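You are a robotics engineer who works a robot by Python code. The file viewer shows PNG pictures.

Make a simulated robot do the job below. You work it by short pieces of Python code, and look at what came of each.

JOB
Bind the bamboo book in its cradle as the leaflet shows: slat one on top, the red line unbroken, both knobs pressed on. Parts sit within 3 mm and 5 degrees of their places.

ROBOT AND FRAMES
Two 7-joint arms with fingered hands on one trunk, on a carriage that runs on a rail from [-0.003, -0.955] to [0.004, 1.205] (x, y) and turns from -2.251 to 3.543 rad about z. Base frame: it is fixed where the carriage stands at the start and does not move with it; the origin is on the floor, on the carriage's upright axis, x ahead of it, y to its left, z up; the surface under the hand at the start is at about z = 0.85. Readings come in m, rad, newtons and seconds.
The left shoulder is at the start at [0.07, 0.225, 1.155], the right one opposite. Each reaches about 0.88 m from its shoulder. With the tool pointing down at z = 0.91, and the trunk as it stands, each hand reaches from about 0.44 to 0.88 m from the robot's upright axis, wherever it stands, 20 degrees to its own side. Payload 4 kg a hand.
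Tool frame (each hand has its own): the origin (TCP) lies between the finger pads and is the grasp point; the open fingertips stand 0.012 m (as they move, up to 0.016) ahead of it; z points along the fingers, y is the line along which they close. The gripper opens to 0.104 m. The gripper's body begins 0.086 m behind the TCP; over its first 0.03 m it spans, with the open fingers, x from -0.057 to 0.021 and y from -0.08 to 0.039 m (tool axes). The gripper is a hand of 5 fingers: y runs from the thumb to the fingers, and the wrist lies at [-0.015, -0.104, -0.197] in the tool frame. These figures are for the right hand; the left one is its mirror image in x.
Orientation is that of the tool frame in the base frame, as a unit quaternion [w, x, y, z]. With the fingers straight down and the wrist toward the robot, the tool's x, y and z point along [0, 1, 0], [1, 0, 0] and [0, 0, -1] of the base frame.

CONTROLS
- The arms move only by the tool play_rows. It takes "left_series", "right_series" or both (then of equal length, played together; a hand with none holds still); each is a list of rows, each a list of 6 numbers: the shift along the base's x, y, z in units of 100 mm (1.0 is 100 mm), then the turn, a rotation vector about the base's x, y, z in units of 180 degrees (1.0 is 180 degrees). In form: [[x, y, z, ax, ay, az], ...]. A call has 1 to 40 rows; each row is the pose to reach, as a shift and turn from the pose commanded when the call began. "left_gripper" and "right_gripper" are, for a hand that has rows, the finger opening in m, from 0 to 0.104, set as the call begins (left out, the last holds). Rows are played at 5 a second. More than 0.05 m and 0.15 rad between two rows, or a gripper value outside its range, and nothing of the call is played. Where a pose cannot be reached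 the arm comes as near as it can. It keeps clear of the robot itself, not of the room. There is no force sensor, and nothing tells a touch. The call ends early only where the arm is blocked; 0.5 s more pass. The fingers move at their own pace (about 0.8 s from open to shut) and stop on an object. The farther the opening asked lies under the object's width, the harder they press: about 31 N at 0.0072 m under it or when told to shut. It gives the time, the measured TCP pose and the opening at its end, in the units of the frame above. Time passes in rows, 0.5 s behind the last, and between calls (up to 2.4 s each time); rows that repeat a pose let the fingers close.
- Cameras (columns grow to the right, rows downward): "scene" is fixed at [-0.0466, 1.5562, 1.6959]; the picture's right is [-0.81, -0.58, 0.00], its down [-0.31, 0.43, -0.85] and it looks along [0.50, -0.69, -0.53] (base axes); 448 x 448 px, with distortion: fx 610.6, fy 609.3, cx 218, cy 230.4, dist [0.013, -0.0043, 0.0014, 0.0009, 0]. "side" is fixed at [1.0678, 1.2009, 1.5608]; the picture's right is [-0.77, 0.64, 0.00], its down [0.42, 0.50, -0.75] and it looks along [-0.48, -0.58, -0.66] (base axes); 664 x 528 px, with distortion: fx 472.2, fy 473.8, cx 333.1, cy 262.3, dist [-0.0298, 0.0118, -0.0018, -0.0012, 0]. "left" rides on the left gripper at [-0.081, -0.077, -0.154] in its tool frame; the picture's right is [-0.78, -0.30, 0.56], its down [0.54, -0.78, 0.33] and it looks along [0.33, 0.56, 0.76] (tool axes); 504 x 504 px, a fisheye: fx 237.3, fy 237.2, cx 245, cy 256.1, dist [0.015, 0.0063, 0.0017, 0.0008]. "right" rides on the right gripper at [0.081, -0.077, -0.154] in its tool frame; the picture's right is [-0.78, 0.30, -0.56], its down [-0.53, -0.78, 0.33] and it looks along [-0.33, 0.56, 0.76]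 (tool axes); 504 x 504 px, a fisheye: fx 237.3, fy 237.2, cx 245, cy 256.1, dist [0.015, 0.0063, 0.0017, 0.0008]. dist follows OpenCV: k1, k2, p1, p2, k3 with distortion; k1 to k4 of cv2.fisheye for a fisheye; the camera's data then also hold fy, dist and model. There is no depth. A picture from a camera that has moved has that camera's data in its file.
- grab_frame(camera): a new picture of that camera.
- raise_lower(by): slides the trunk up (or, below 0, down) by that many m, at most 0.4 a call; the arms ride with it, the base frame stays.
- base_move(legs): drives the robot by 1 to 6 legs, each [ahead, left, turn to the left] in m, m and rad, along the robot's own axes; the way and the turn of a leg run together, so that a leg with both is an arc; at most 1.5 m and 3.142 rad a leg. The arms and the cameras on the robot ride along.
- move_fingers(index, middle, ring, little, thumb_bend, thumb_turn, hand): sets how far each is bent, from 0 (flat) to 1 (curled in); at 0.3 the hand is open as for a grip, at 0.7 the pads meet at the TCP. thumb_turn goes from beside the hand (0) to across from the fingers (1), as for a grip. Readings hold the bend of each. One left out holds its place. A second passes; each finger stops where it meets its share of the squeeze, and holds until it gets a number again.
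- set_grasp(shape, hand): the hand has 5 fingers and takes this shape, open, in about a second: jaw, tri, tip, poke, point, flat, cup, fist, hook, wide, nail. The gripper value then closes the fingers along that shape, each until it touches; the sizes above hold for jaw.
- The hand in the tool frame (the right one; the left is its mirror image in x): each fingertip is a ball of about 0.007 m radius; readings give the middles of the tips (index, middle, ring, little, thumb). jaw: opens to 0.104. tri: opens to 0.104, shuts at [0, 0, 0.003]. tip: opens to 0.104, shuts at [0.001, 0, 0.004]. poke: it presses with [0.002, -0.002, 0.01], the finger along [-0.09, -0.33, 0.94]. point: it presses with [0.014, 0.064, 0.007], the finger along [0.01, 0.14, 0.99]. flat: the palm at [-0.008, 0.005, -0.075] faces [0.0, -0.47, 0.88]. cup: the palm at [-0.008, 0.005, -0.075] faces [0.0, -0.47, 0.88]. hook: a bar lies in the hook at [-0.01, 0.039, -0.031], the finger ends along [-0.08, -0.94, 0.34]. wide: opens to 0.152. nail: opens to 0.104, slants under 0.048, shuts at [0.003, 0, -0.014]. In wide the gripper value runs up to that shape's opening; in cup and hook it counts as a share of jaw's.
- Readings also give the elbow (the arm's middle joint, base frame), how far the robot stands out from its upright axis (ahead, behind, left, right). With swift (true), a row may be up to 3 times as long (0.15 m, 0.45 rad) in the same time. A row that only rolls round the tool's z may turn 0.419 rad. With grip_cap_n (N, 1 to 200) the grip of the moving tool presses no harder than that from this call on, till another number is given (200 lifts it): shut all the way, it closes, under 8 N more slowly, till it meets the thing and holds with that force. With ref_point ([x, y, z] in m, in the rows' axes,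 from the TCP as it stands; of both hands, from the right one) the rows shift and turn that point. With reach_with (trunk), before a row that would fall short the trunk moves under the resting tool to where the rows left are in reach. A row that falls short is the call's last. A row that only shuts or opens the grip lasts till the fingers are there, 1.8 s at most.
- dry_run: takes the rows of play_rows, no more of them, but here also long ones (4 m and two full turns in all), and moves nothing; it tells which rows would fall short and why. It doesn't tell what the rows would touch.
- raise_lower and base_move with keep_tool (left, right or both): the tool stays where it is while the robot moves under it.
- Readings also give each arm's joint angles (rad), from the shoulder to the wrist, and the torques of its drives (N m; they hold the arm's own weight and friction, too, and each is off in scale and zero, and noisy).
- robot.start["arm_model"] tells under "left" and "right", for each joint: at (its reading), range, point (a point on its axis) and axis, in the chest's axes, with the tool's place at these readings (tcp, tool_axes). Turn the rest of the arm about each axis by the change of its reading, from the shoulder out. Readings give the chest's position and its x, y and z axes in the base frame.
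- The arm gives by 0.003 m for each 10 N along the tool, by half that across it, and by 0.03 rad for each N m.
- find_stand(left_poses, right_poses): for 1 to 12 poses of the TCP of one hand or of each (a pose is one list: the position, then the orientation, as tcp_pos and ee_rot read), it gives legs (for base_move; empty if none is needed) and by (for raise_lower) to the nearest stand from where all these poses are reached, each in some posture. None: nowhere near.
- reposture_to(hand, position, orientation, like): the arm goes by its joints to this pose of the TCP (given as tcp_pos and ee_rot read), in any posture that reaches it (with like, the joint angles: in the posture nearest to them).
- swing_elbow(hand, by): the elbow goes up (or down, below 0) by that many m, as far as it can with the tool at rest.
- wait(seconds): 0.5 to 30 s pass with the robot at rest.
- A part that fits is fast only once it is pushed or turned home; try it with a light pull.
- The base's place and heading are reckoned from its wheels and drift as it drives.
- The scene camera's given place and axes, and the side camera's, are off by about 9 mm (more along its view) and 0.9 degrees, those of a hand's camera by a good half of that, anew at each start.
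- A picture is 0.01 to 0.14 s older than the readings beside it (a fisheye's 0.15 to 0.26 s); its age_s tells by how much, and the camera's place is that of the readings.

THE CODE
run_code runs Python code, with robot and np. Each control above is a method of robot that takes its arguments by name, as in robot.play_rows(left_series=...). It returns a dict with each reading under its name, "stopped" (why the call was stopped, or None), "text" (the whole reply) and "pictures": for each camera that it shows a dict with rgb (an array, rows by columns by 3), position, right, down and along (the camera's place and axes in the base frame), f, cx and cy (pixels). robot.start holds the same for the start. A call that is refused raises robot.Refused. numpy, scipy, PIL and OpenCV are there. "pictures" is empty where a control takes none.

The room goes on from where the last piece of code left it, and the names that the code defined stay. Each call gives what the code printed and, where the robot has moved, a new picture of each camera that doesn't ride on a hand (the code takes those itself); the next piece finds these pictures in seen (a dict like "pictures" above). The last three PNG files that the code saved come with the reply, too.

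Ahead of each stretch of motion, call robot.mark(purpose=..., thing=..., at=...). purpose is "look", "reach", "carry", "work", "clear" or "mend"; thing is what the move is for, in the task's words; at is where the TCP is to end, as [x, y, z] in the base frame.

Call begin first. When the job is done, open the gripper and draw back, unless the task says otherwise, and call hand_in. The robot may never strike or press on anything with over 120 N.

Request:
begin()

```text
The code runs in /workdir/runs/start0.
t: 0.0
left_tcp_pos: [0.4006, 0.4794, 1.1114]
left_ee_rot: [-0.001, 0.707, 0.707, 0.0]
left_gripper_width: 0.1038
left_shape: jaw
left_bend: [0.3, 0.3, 0.3, 0.3, 0.3, 0.97]
left_fingertips: [[-0.006, 0.058, 0.0044], [0.0109, 0.0586, 0.0039], [0.0283, 0.0606, -0.0002], [0.0433, 0.0572, -0.0198], [-0.0004, -0.0596, 0.0022]]
left_joint angles: [-0.087, 1.321, 0.836, 2.023, 1.442, -1.728, 0.265]
left_joint torques: [5.22, 13.46, 5.65, 0.34, -0.16, 0.8, 0.07]
left_elbow: [0.0757, 0.5581, 1.0849]
right_tcp_pos: [0.5737, 0.0529, 1.1563]
right_ee_rot: [0.0, 0.707, 0.707, 0.0]
right_gripper_width: 0.1036
right_shape: jaw
right_bend: [0.3, 0.3, 0.3, 0.3, 0.3, 0.97]
right_fingertips: [[0.006, 0.0584, 0.0037], [-0.0116, 0.0585, 0.0039], [-0.028, 0.0587, -0.0002], [-0.043, 0.0577, -0.0195], [-0.0004, -0.0587, 0.0015]]
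right_joint angles: [1.918, 0.166, -1.415, 1.464, -1.874, 1.639, -1.876]
right_joint torques: [18.88, 2.42, 7.33, -1.36, -0.54, -0.29, -0.15]
right_elbow: [0.3848, -0.2605, 1.2703]
trunk travel left (down, up): [-0.65, 0.29]
robot x, y, heading: [-0.0018, -0.0004, -0.001]
stands out: [0.65, 0.228, 1.426, 1.175]
chest position: [-0.0004, 0.0007, 1.1552]
chest axes: [[1.0, 0.0, 0.0], [0.0, 1.0, 0.0], [0.0, 0.0, 1.0]]
at 0 s; pictures: scene, side
```

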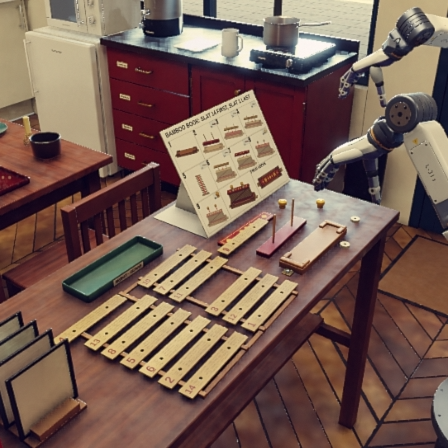

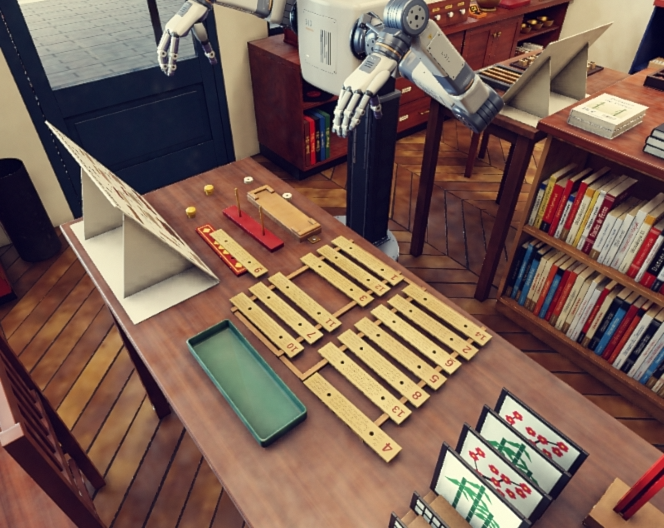

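```python
import os, cv2, json
from PIL import Image
print(os.getcwd())
print(robot.start.keys())
def save(a,name,scale=1,crop=None):
    if crop: a=a[crop[1]:crop[3],crop[0]:crop[2]]
    if scale!=1: a=cv2.resize(a,None,fx=scale,fy=scale,interpolation=cv2.INTER_CUBIC)
    Image.fromarray(a).save(name)
P={}
for c in ['left','right','scene','side']:
    r=robot.grab_frame(camera=c)
    P[c]=r['pictures'][c]
    print(c,{k:v for k,v in P[c].items() if k!='rgb'})
save(P['left']['rgb'],'l.png',2)
save(P['right']['rgb'],'r.png',2)
save(P['scene']['rgb'],'s.png',6,(150,80,310,250))
print(robot.start['arm_model'])
```

```text
/workdir/runs/start0
dict_keys(['stopped', 'text', 't', 'left_tcp_pos', 'left_ee_rot', 'left_gripper_width', 'left_shape', 'left_bend', 'left_fingertips', 'left_joint angles', 'left_joint torques', 'left_elbow', 'right_tcp_pos', 'right_ee_rot', 'right_gripper_width', 'right_shape', 'right_bend', 'right_fingertips', 'right_joint angles', 'right_joint torques', 'right_elbow', 'trunk travel left (down, up)', 'robot x, y, heading', 'stands out', 'chest position', 'chest axes', 'pictures', 'arm_model'])
left {'position': array([0.3238, 0.3989, 1.2659]), 'right': array([-0.297 , -0.776 , -0.5564]), 'down': array([-0.7763,  0.5355, -0.3325]), 'along': array([ 0.5561,  0.3331, -0.7615]), 'f': 237.3, 'cx': 245.0, 'cy': 256.1, 'fy': 237.2, 'dist': array([0.015 , 0.0063, 0.0017, 0.0008]), 'model': 'fisheye', 'age_s': 0.228}
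right {'position': array([0.4969, 0.1332, 1.3116]), 'right': array([ 0.2967, -0.7762,  0.5563]), 'down': array([-0.7765, -0.5353, -0.3326]), 'along': array([ 0.556 , -0.3333, -0.7615]), 'f': 237.3, 'cx': 245.0, 'cy': 256.1, 'fy': 237.2, 'dist': array([0.015 , 0.0063, 0.0017, 0.0008]), 'model': 'fisheye', 'age_s': 0.231}
scene {'position': array([-0.0466,  1.5562,  1.6959]), 'right': array([-0.8125, -0.5829,  0.    ]), 'down': array([-0.3068,  0.4277, -0.8503]), 'along': array([ 0.4956, -0.6909, -0.5263]), 'f': 610.6, 'cx': 218.0, 'cy': 230.4, 'fy': 609.3, 'dist': array([ 0.013 , -0.0043,  0.0014,  0.0009,  0.    ]), 'model': 'radial', 'age_s': 0.09}
side {'position': array([1.0678, 1.2009, 1.5608]), 'right': array([-0.768 ,  0.6404,  0.    ]), 'down': array([ 0.42  ,  0.5037, -0.7549]), 'along': array([-0.4834, -0.5798, -0.6558]), 'f': 472.2, 'cx': 333.1, 'cy': 262.3, 'fy': 473.8, 'dist': array([-0.0298,  0.0118, -0.0018, -0.0012,  0.    ]), 'model': 'radial', 'age_s': 0.081}
{'left': {'at': [-0.08762, 1.32156, 0.83531, 2.02336, 1.44129, -1.72788, 0.26546], 'range': [[-1.15192, 2.96706], [-0.40143, 2.56563], [-2.56563, 2.56563], [0.03491, 2.51327], [-2.86234, 2.86234], [-2.00713, 2.00713], [-3.00197, 3.00197]], 'point': [[0.07, 0.155, 0.0], [0.07, 0.225, 0.0], [0.0678, 0.3238, -0.0251], [0.0773, 0.5582, -0.0704], [0.1516, 0.5506, 0.0025], [0.2967, 0.4942, 0.1545], [0.3298, 0.4942, 0.1105]], 'axis': [[0.0, -1.0, 0.0], [0.9962, 0.0, -0.0874], [0.0216, -0.9691, 0.2456], [0.6819, -0.1654, -0.7125], [-0.667, 0.2594, -0.6985], [-0.2098, -0.9649, -0.158], [-0.6018, 0.0001, 0.7987]], 'slides': [False, False, False, False, False, False, False], 'tcp': [0.4011, 0.4792, -0.0428], 'tool_axes': [[0.0002, 1.0, 0.0], [1.0, -0.0002, -0.0001], [-0.0001, 0.0, -1.0]]}, 'right': {'at': [1.91829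, 0.16493, -1.41564, 1.46398, -1.87501, 1.63939, -1.87623], 'range': [[-1.15192, 2.96706], [-0.40143, 2.56563], [-2.56563, 2.56563], [0.03491, 2.51327], [-2.86234, 2.86234], [-2.00713, 2.00713], [-3.00197, 3.00197]], 'point': [[0.07, -0.155, 0.0], [0.07, -0.225, 0.0], [0.1646, -0.2418, 0.0343], [0.3873, -0.2613, 0.1182], [0.4258, -0.1693, 0.1486], [0.469, 0.0378, 0.1998], [0.5021, 0.0378, 0.1558]], 'axis': [[0.0, -1.0, 0.0], [0.3406, 0.0, -0.9402], [0.9275, -0.1642, 0.336], [-0.3603, -0.1524, 0.9203], [0.1982, 0.9515, 0.2352], [-0.7617, 0.3006, -0.5739], [0.6018, 0.0001, -0.7987]], 'slides': [False, False, False, False, False, False, False], 'tcp': [0.5734, 0.0528, 0.0025], 'tool_axes': [[-0.0001, 1.0, 0.0001], [1.0, 0.0001, 0.0], [0.0, 0.0001, -1.0]]}}
at 0 s; pictures: l.png, r.png, s.png
```

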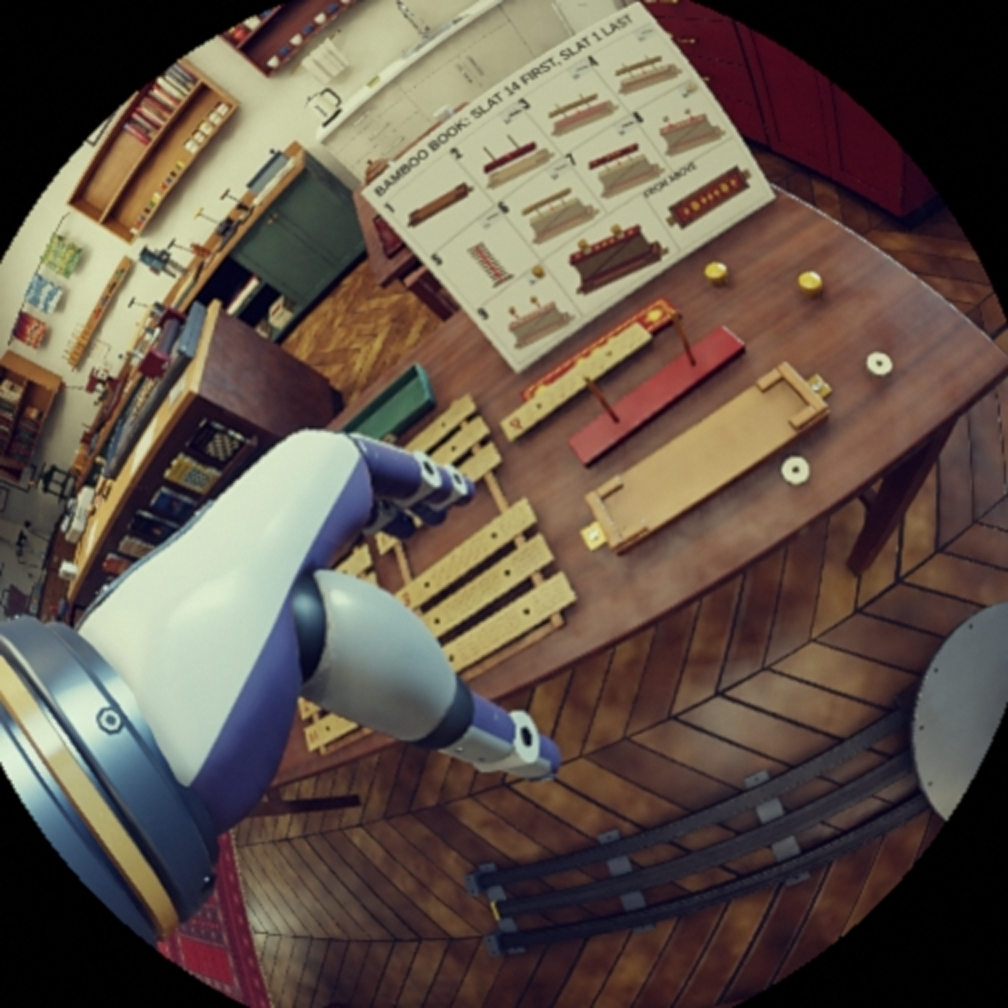

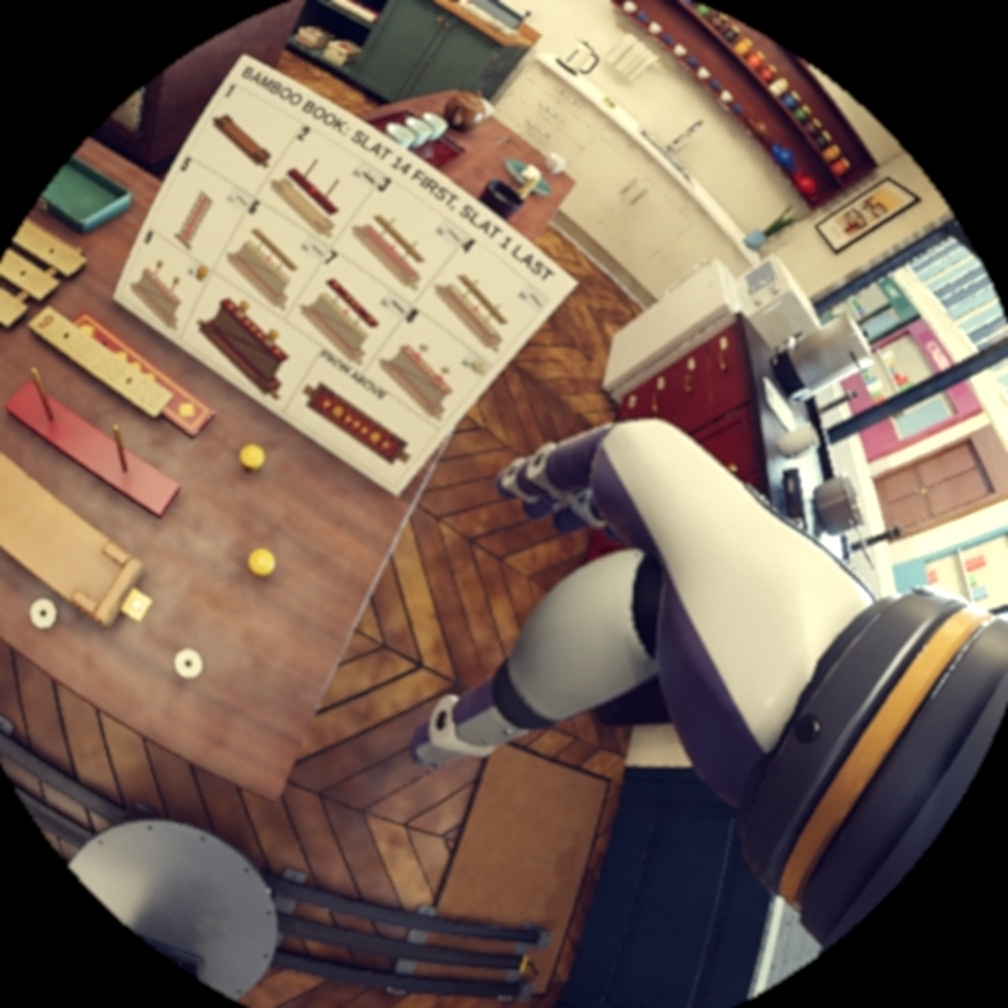

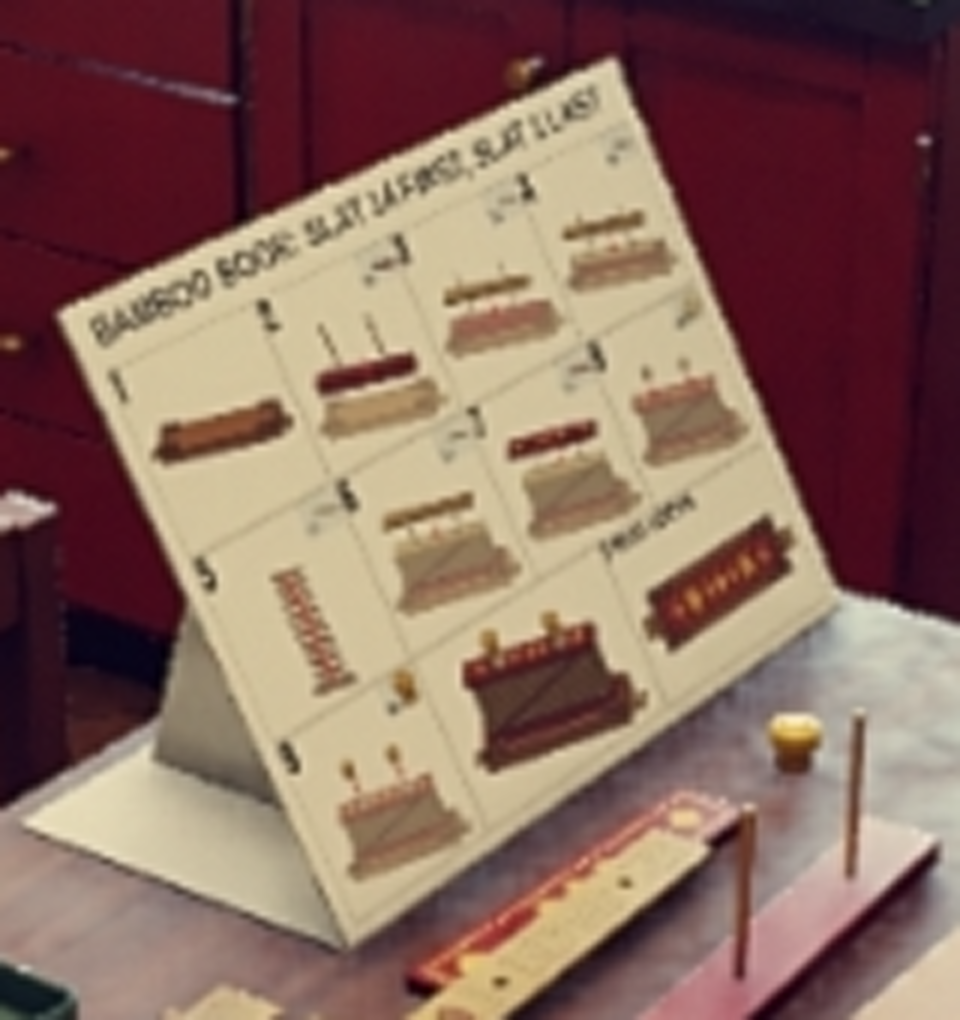

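```python
from scipy.spatial.transform import Rotation as Rot
def camR(p): return np.array([p['right'],p['down'],p['along']],float)
def proj(p,X):
    X=np.asarray(X,float); sh=X.shape[:-1]
    Y=(X.reshape(-1,3)-np.array(p['position']))@camR(p).T
    d=p['dist']
    if p['model']=='fisheye':
        r=np.hypot(Y[:,0],Y[:,1]); th=np.arctan2(r,Y[:,2])
        td=th*(1+d[0]*th**2+d[1]*th**4+d[2]*th**6+d[3]*th**8)
        s=td/np.maximum(r,1e-12); x=Y[:,0]*s;y=Y[:,1]*s
    else:
        a=Y[:,0]/Y[:,2];b=Y[:,1]/Y[:,2];r2=a*a+b*b
        k=1+d[0]*r2+d[1]*r2**2+d[4]*r2**3
        x=a*k+2*d[2]*a*b+d[3]*(r2+2*a*a);y=b*k+d[2]*(r2+2*b*b)+2*d[3]*a*b
    return np.stack([x*p['f']+p['cx'],y*p['fy']+p['cy']],-1).reshape(sh+(2,))
def ray(p,uv):
    uv=np.asarray(uv,float).reshape(-1,2)
    x=(uv[:,0]-p['cx'])/p['f'];y=(uv[:,1]-p['cy'])/p['fy'];d=p['dist']
    if p['model']=='fisheye':
        td=np.hypot(x,y);th=td.copy()
        for i in range(20): th=td/(1+d[0]*th**2+d[1]*th**4+d[2]*th**6+d[3]*th**8)
        s=np.sin(th)/np.maximum(td,1e-12)
        v=np.stack([x*s,y*s,np.cos(th)],-1)
    else:
        K=np.array([[p['f'],0,p['cx']],[0,p['fy'],p['cy']],[0,0,1]])
        u=cv2.undistortPoints(uv.reshape(-1,1,2),K,np.array(d)).reshape(-1,2)
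        v=np.c_[u,np.ones(len(u))];v/=np.linalg.norm(v,axis=1)[:,None]
    return v@np.linalg.inv(camR(p)).T
def hit(p,uv,z):
    v=ray(p,uv);o=np.array(p['position'])
    return o+v*((z-o[2])/v[:,2])[:,None]
def tri(obs):
    A=np.zeros((3,3));b=np.zeros(3)
    for p,uv in obs:
        v=ray(p,uv)[0];v/=np.linalg.norm(v);M=np.eye(3)-np.outer(v,v);A+=M;b+=M@np.array(p['position'])
    X=np.linalg.solve(A,b)
    return X,[np.round(proj(p,X)-np.array(uv),1) for p,uv in obs]
def plane(p,o,eu,ev,W,H):
    u,v=np.meshgrid(np.arange(W),np.arange(H))
    X=np.array(o)+u[...,None]*np.array(eu)+v[...,None]*np.array(ev)
    m=proj(p,X).astype(np.float32)
    return cv2.remap(p['rgb'],m[...,0],m[...,1],cv2.INTER_CUBIC)
def top(p,x0,x1,y0,y1,z,res=0.001,grid=0.05):
    # picture: up = +x, left = +y
    W=int(round((y1-y0)/res));H=int(round((x1-x0)/res))
    im=plane(p,[x1,y1,z],[0,-res,0],[-res,0,0],W,H).copy()
    if grid:
        for x in np.arange(np.ceil(x0/grid)*grid,x1,grid):
            r=int(round((x1-x)/res));cv2.line(im,(0,r),(8,r),(0,255,255),1);cv2.putText(im,'%.3f'%x,(10,r+4),0,0.4,(0,255,255),1)
        for y in np.arange(np.ceil(y0/grid)*grid,y1,grid):
            c=int(round((y1-y)/res));cv2.line(im,(c,0),(c,8),(0,255,255),1);cv2.putText(im,'%.3f'%y,(c-18,20),0,0.4,(0,255,255),1)
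    return im
P0=dict(P)
L,R_,S,D=P['left'],P['right'],P['scene'],P['side']
cs={'TL':[(L,(361/2,187/2)),(R_,(243/2,55/2)),(S,(150+57/6,80+315/6))],
'TR':[(L,(640/2,2/2)),(R_,(578/2,284/2)),(S,(150+615/6,80+57/6))],
'BL':[(L,(518/2,372/2)),(R_,(114/2,298/2)),(S,(150+347/6,80+946/6))],
'BR':[(L,(776/2,197/2)),(R_,(397/2,494/2)),(S,(150+838/6,80+598/6))]}
C={}
for k,o in cs.items():
    C[k],e=tri(o);print(k,C[k],e)
ims=[]
for p in (L,R_):
    W,H=1200,900
    ims.append(plane(p,C['TL'],(C['TR']-C['TL'])/W,(C['BL']-C['TL'])/H,W,H))
save(ims[0],'a.png');save(ims[1],'b.png')
save(top(D,0.3,0.95,0.05,1.0,0.86,0.0008),'c.png')
```

```text
TL [0.92196739 0.46595298 1.11129485] [array([4.2, 4.5]), array([-2.4,  0.5]), array([-1.5, -7.4])]
TR [0.90909761 0.05293804 1.11115018] [array([2.6, 2.6]), array([-5. ,  1.8]), array([-1., -6.])]
BL [0.77761071 0.47075623 0.84474566] [array([2.9, 2.9]), array([-1.7,  1.8]), array([-3.9, -4.8])]
BR [0.77573712 0.04590602 0.84254837] [array([1.8, 3.7]), array([-1.3,  3.1]), array([-3.5, -4.6])]
at 0 s; pictures: a.png, b.png, c.png
```

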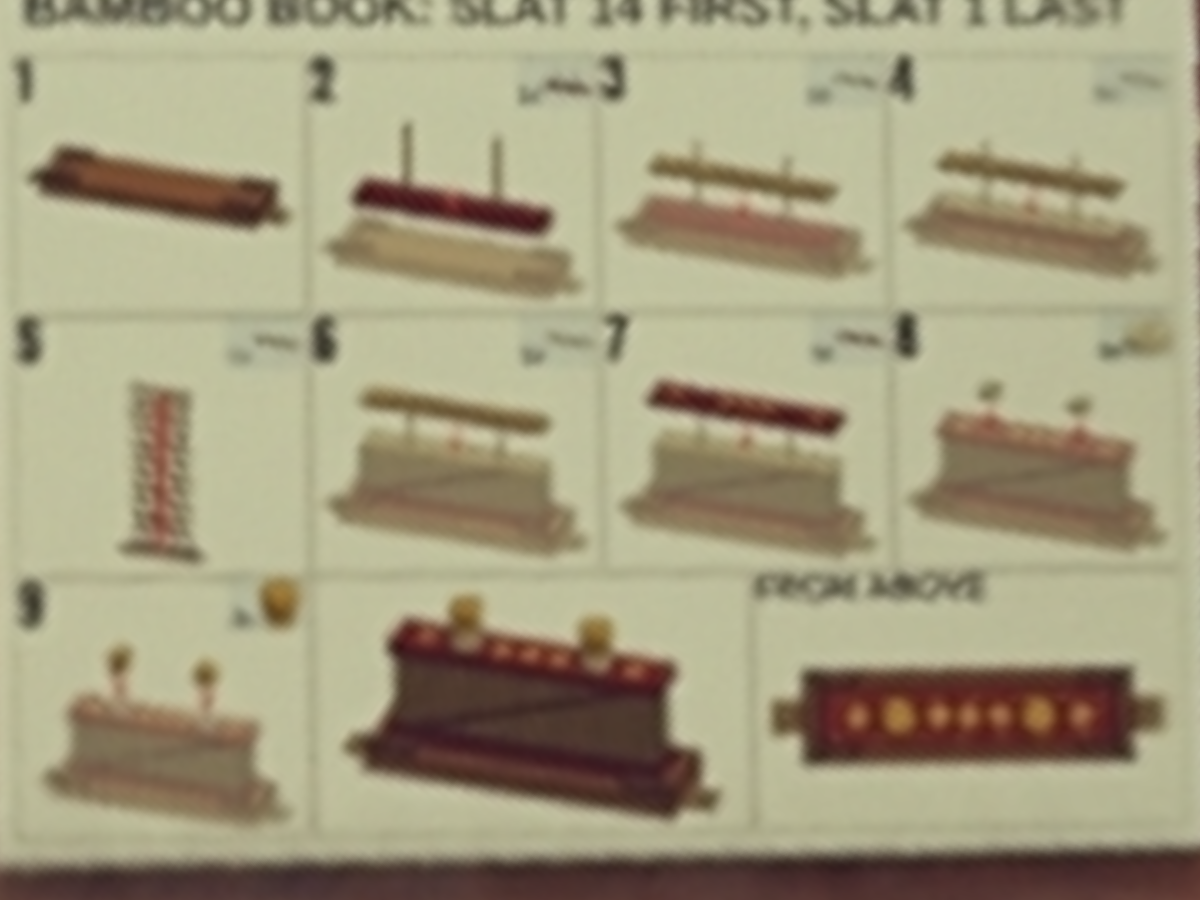

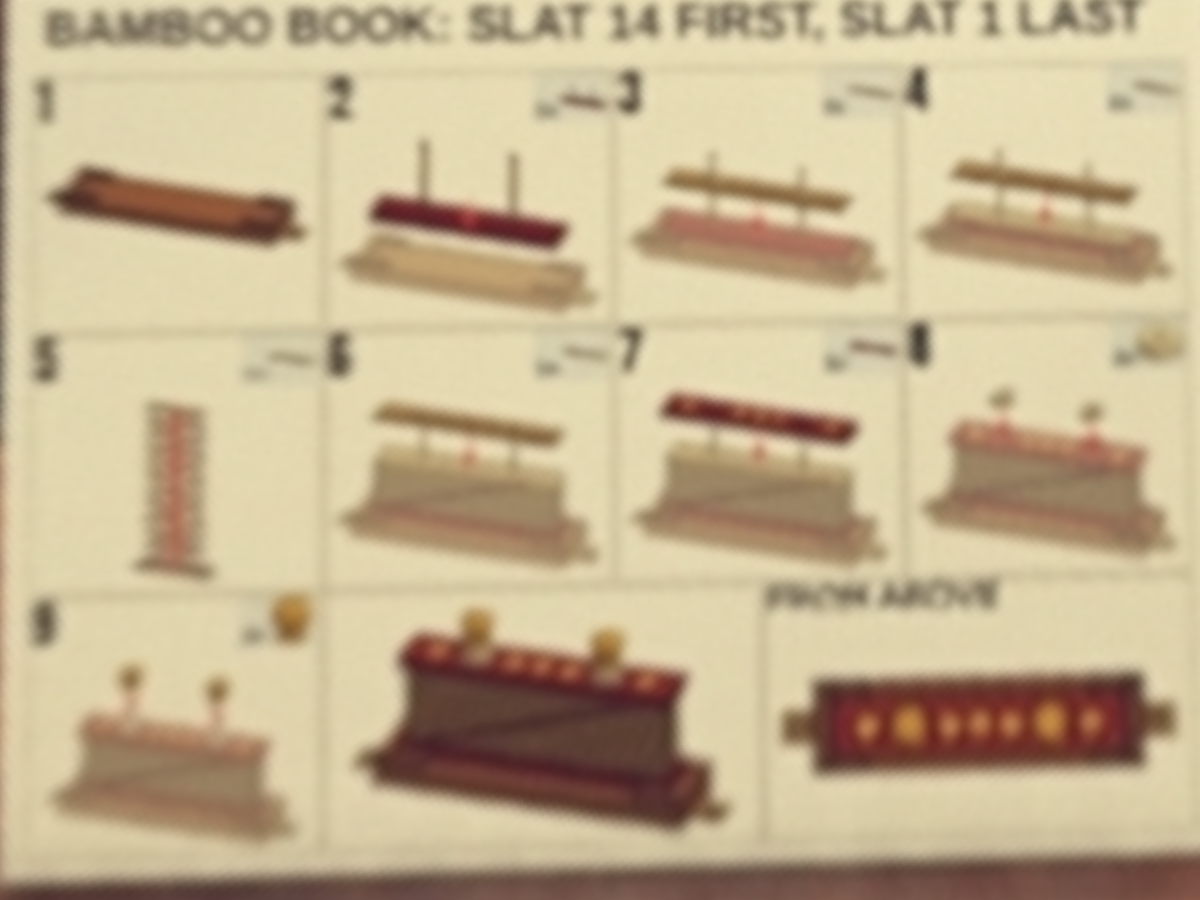

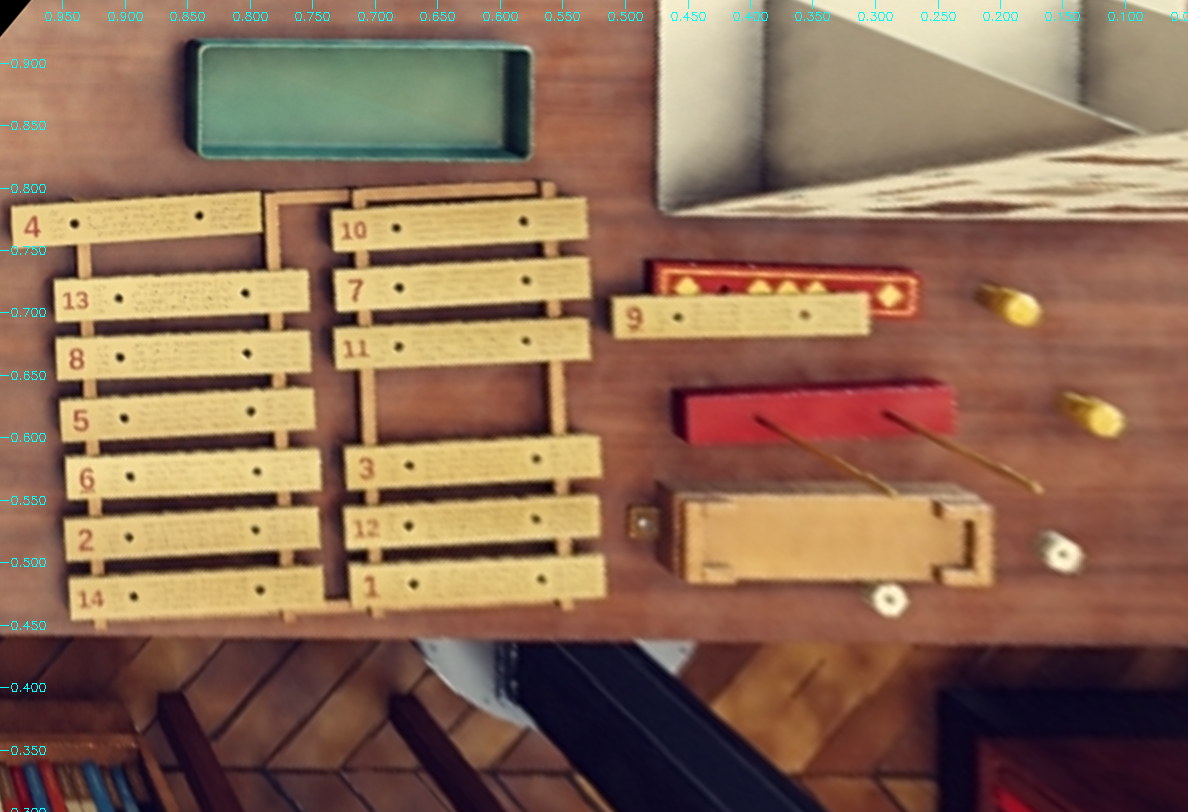

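```python
def avg(c,n=8):
    ps=[robot.grab_frame(camera=c)['pictures'][c] for i in range(n)]
    p=dict(ps[-1]);A=np.array([q['rgb'] for q in ps],float)
    p['rgb']=np.clip(A.mean(0)+.5,0,255).astype(np.uint8);p['sd']=A.std(0).mean()
    return p
for c in P0:
    P0[c]=avg(c,3);print(c,P0[c]['sd'])
L,R_,S,D=P0['left'],P0['right'],P0['scene'],P0['side']
save(S['rgb'],'a.png',5,(50,220,310,410))
save(L['rgb'],'b.png',6,(235,120,460,300))
save(D['rgb'],'c.png',7,(175,165,335,290))
```

```text
left 3.0157856517371475
right 3.537763210749679
scene 0.53818499077165
side 0.5510894136850959
at 0 s; pictures: a.png, b.png, c.png
```

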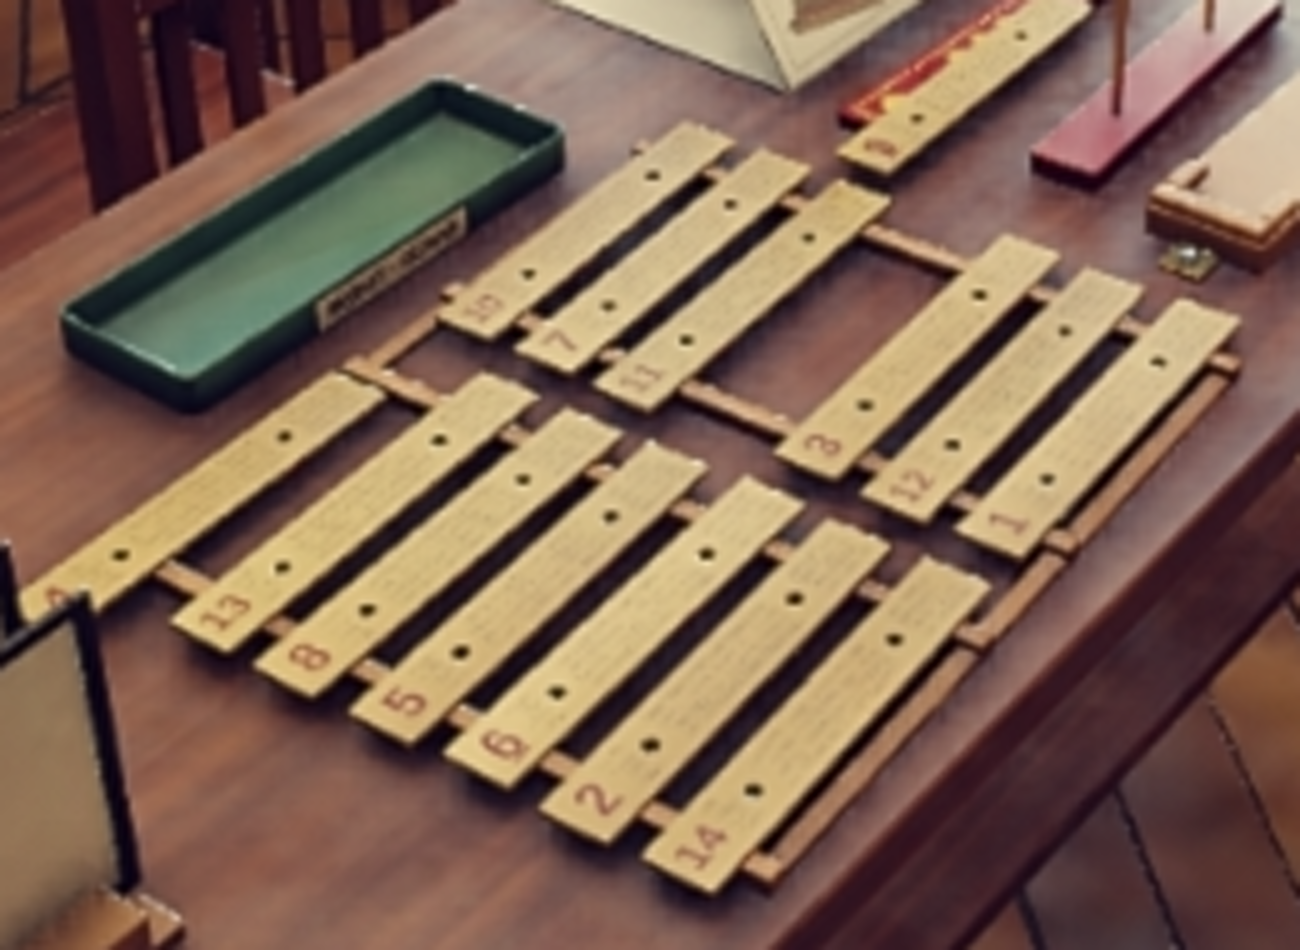

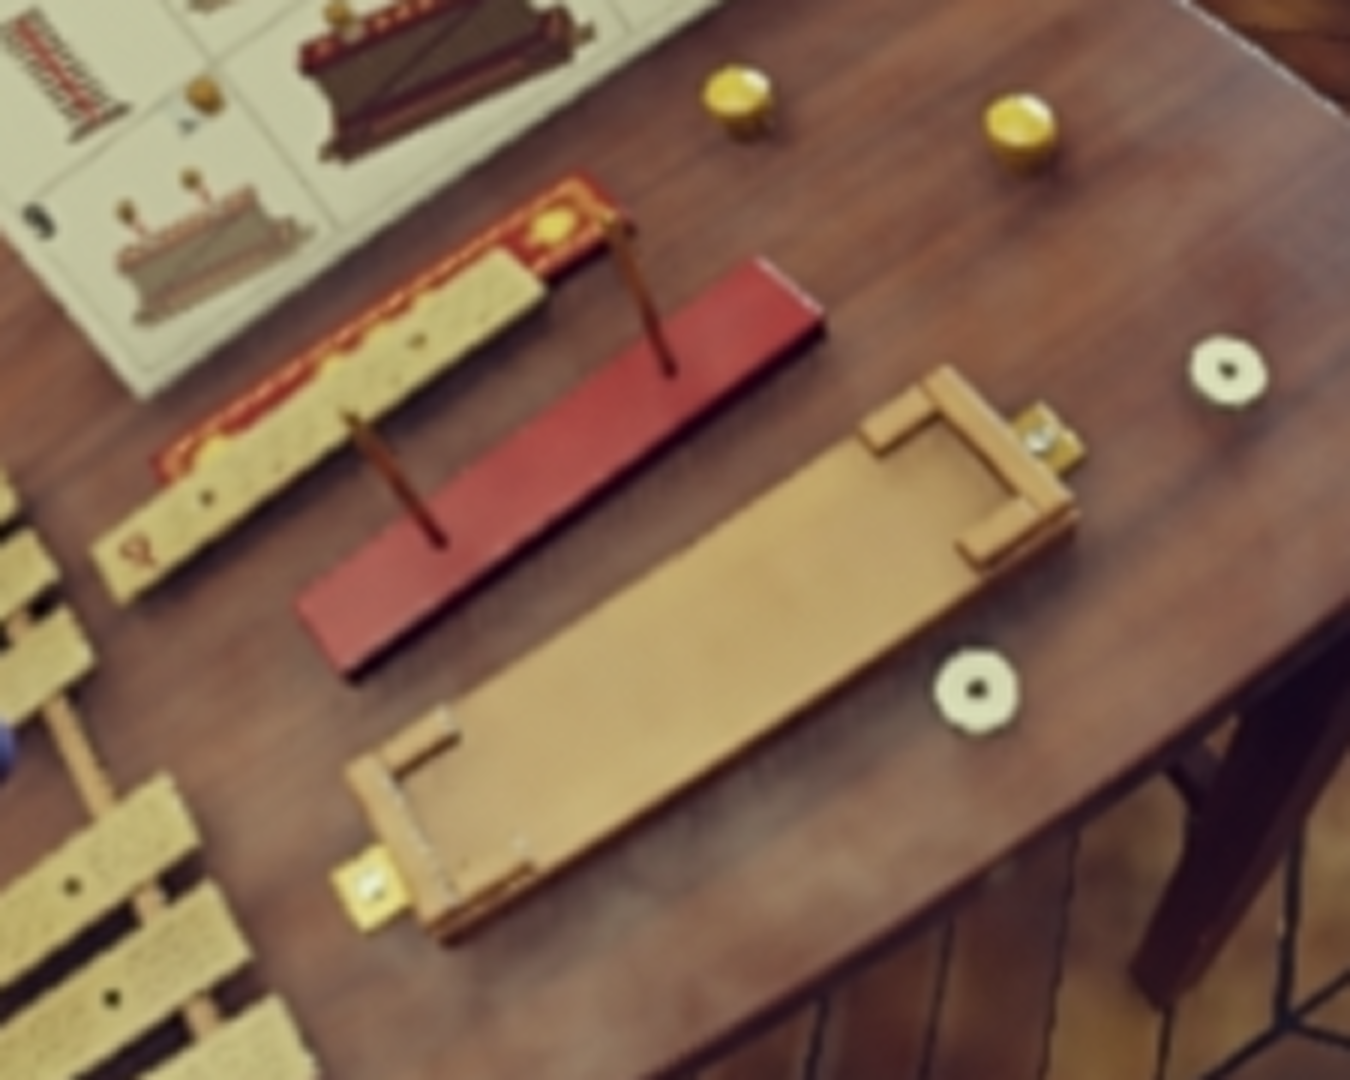

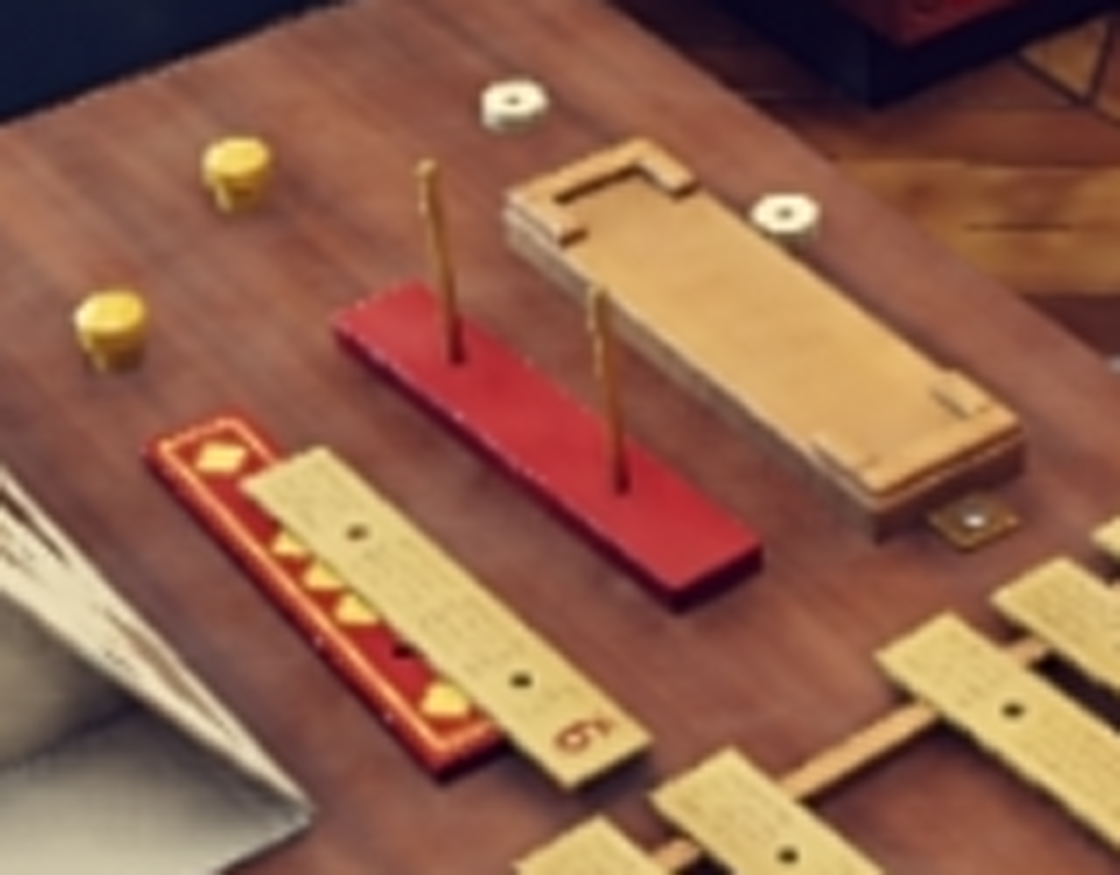

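```python
for c in P0: P0[c]=avg(c,6)
L,R_,S,D=P0['left'],P0['right'],P0['scene'],P0['side']
def lin(a):
    a=a.astype(float)/255
    return np.where(a<0.04045,a/12.92,((a+0.055)/1.055)**2.4)
def gray(p): 
    if 'g' not in p: p['g']=(p['rgb'].astype(float)/255)@np.array([0.4,0.5,0.1])
    return p['g']
def blob(p,uv,r=3,search=3,sign=-1):
    g=gray(p);u,v=int(round(uv[0])),int(round(uv[1]))
    gs=cv2.GaussianBlur(g,(0,0),0.8)
    w=sign*gs[v-search:v+search+1,u-search:u+search+1]
    j,i=np.unravel_index(w.argmax(),w.shape);c=np.array([u-search+i,v-search+j],float)
    yy,xx=np.mgrid[0:g.shape[0],0:g.shape[1]]
    for it in range(5):
        d=np.hypot(xx-c[0],yy-c[1]);ring=(d>r)&(d<r+1.2);bg=np.median(g[ring]);m=d<=r
        w=sign*(g[m]-bg);pk=w.max();w=np.clip(w-0.2*pk,0,None)
        c=np.array([(w*xx[m]).sum(),(w*yy[m]).sum()])/w.sum()
    return c,pk/bg
hp={4:[(74,223),(199,215)],13:[(119,298),(245,293)],8:[(120,357),(247,353)],5:[(124,418),(251,411)],6:[(130,476),(257,471)],2:[(129,537),(256,529)],14:[(134,596),(260,589)],
10:[(396,227),(523,221)],7:[(399,287),(526,280)],11:[(399,346),(526,340)],3:[(409,465),(536,459)],12:[(408,525),(536,519)],1:[(413,583),(541,579)],9:[(678,317),(805,315)]}
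OBS={}
for n,hs in hp.items():
    for k,(u,v) in enumerate(hs):
        X=np.array([0.95-v*0.0008,1.0-u*0.0008,0.86])
        c,q=blob(D,proj(D,X),r=3.2);OBS[(n,k)]={'side':c}
sp={4:[(121,555),(285,437)],13:[(283,568),(440,440)],8:[(367,610),(523,480)],5:[(460,652),(611,517)],6:[(557,692),(707,553)],2:[(651,745),(794,598)],14:[(753,790),(894,639)],
10:[(528,274),(653,176)],7:[(608,306),(730,205)],11:[(686,340),(808,238)],3:[(865,405),(979,295)],12:[(952,445),(1065,331)],1:[(1047,479),(1158,361)],9:[(917,119),(1021,36)]}
def px(u,v,s,o): return np.array([o[0]+(u+.5)/s-.5,o[1]+(v+.5)/s-.5])
for n,hs in sp.items():
    for k,(u,v) in enumerate(hs):
        c,q=blob(S,px(u,v,5,(50,220)),r=2.6,search=2);OBS[(n,k)]['scene']=c
for k in OBS:
    X,e=tri([(P0[c],uv) for c,uv in OBS[k].items()]);print(k,X.round(4),e)
a=hit(S,px(320,335,5,(50,220)),0.852)[0];b=hit(S,px(465,240,5,(50,220)),0.852)[0]
u=(b-a);im=plane(S,a-u*0.15+[0,0,0.03],u*1.3/900,[0,0,-0.04/300],900,300);save(im,'a.png')
save(R_['rgb'],'b.png',6,(0,130,160,350))
save(L['rgb'],'c.png',7,(140,185,300,385))
```

```text
(4, 0) [0.7665 0.9377 0.8466] [array([0.5, 1.1]), array([ 0.7, -0.7])]
(4, 1) [0.7717 0.8354 0.8419] [array([0.8, 1.9]), array([ 1.1, -1.2])]
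(13, 0) [0.7063 0.9029 0.8468] [array([0.7, 1.7]), array([ 1. , -1.1])]
(13, 1) [0.7107 0.8007 0.8461] [array([0.8, 2. ]), array([ 1.1, -1.4])]
(8, 0) [0.6588 0.9022 0.8477] [array([0.7, 1.6]), array([ 1. , -1.1])]
(8, 1) [0.6624 0.8001 0.8471] [array([0.9, 2.1]), array([ 1.3, -1.6])]
(5, 0) [0.6102 0.8995 0.849 ] [array([0.7, 1.6]), array([ 1. , -1.2])]
(5, 1) [0.6157 0.7973 0.8477] [array([0.9, 2. ]), array([ 1.2, -1.6])]
(6, 0) [0.5635 0.895  0.8498] [array([0.7, 1.6]), array([ 1.1, -1.2])]
(6, 1) [0.5674 0.793  0.8484] [array([0.9, 2.1]), array([ 1.3, -1.7])]
(2, 0) [0.5151 0.8965 0.8506] [array([0.8, 1.6]), array([ 1.2, -1.4])]
(2, 1) [0.5207 0.7945 0.8492] [array([0.8, 2. ]), array([ 1.3, -1.7])]
(14, 0) [0.468  0.8931 0.8515] [array([0.7, 1.5]), array([ 1.1, -1.4])]
(14, 1) [0.473  0.7915 0.8503] [array([0.8, 1.9]), array([ 1.3, -1.8])]
(10, 0) [0.7635 0.6782 0.8439] [array([1. , 2.7]), array([ 1.4, -1.9])]
(10, 1) [0.7693 0.5759 0.8435] [array([1.1, 3.1]), array([ 1.4, -2.3])]
(7, 0) [0.7154 0.6769 0.8451] [array([1. , 2.6]), array([ 1.4, -2. ])]
(7, 1) [0.7215 0.5744 0.8443] [array([1.1, 2.9]), array([ 1.4, -2.3])]
(11, 0) [0.6681 0.678  0.8464] [array([1. , 2.6]), array([ 1.4, -2. ])]
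(11, 1) [0.6728 0.5754 0.8451] [array([1.1, 3. ]), array([ 1.5, -2.5])]
(3, 0) [0.5726 0.6703 0.8475] [array([0.9, 2.4]), array([ 1.4, -2.1])]
(3, 1) [0.5783 0.5685 0.8469] [array([1. , 2.8]), array([ 1.4, -2.5])]
(12, 0) [0.5246 0.6719 0.8488] [array([0.9, 2.4]), array([ 1.4, -2.2])]
(12, 1) [0.5302 0.5696 0.8476] [array([1. , 2.8]), array([ 1.5, -2.6])]
(1, 0) [0.478  0.6682 0.8493] [array([0.9, 2.3]), array([ 1.4, -2.2])]
(1, 1) [0.4824 0.566  0.8488] [array([1. , 2.7]), array([ 1.5, -2.6])]
(9, 0) [0.6923 0.4535 0.8443] [array([1.3, 3.5]), array([ 1.5, -2.9])]
(9, 1) [0.6944 0.3514 0.8441] [array([1.3, 3.5]), array([ 1.4, -3. ])]
at 0 s; pictures: a.png, b.png, c.png
```

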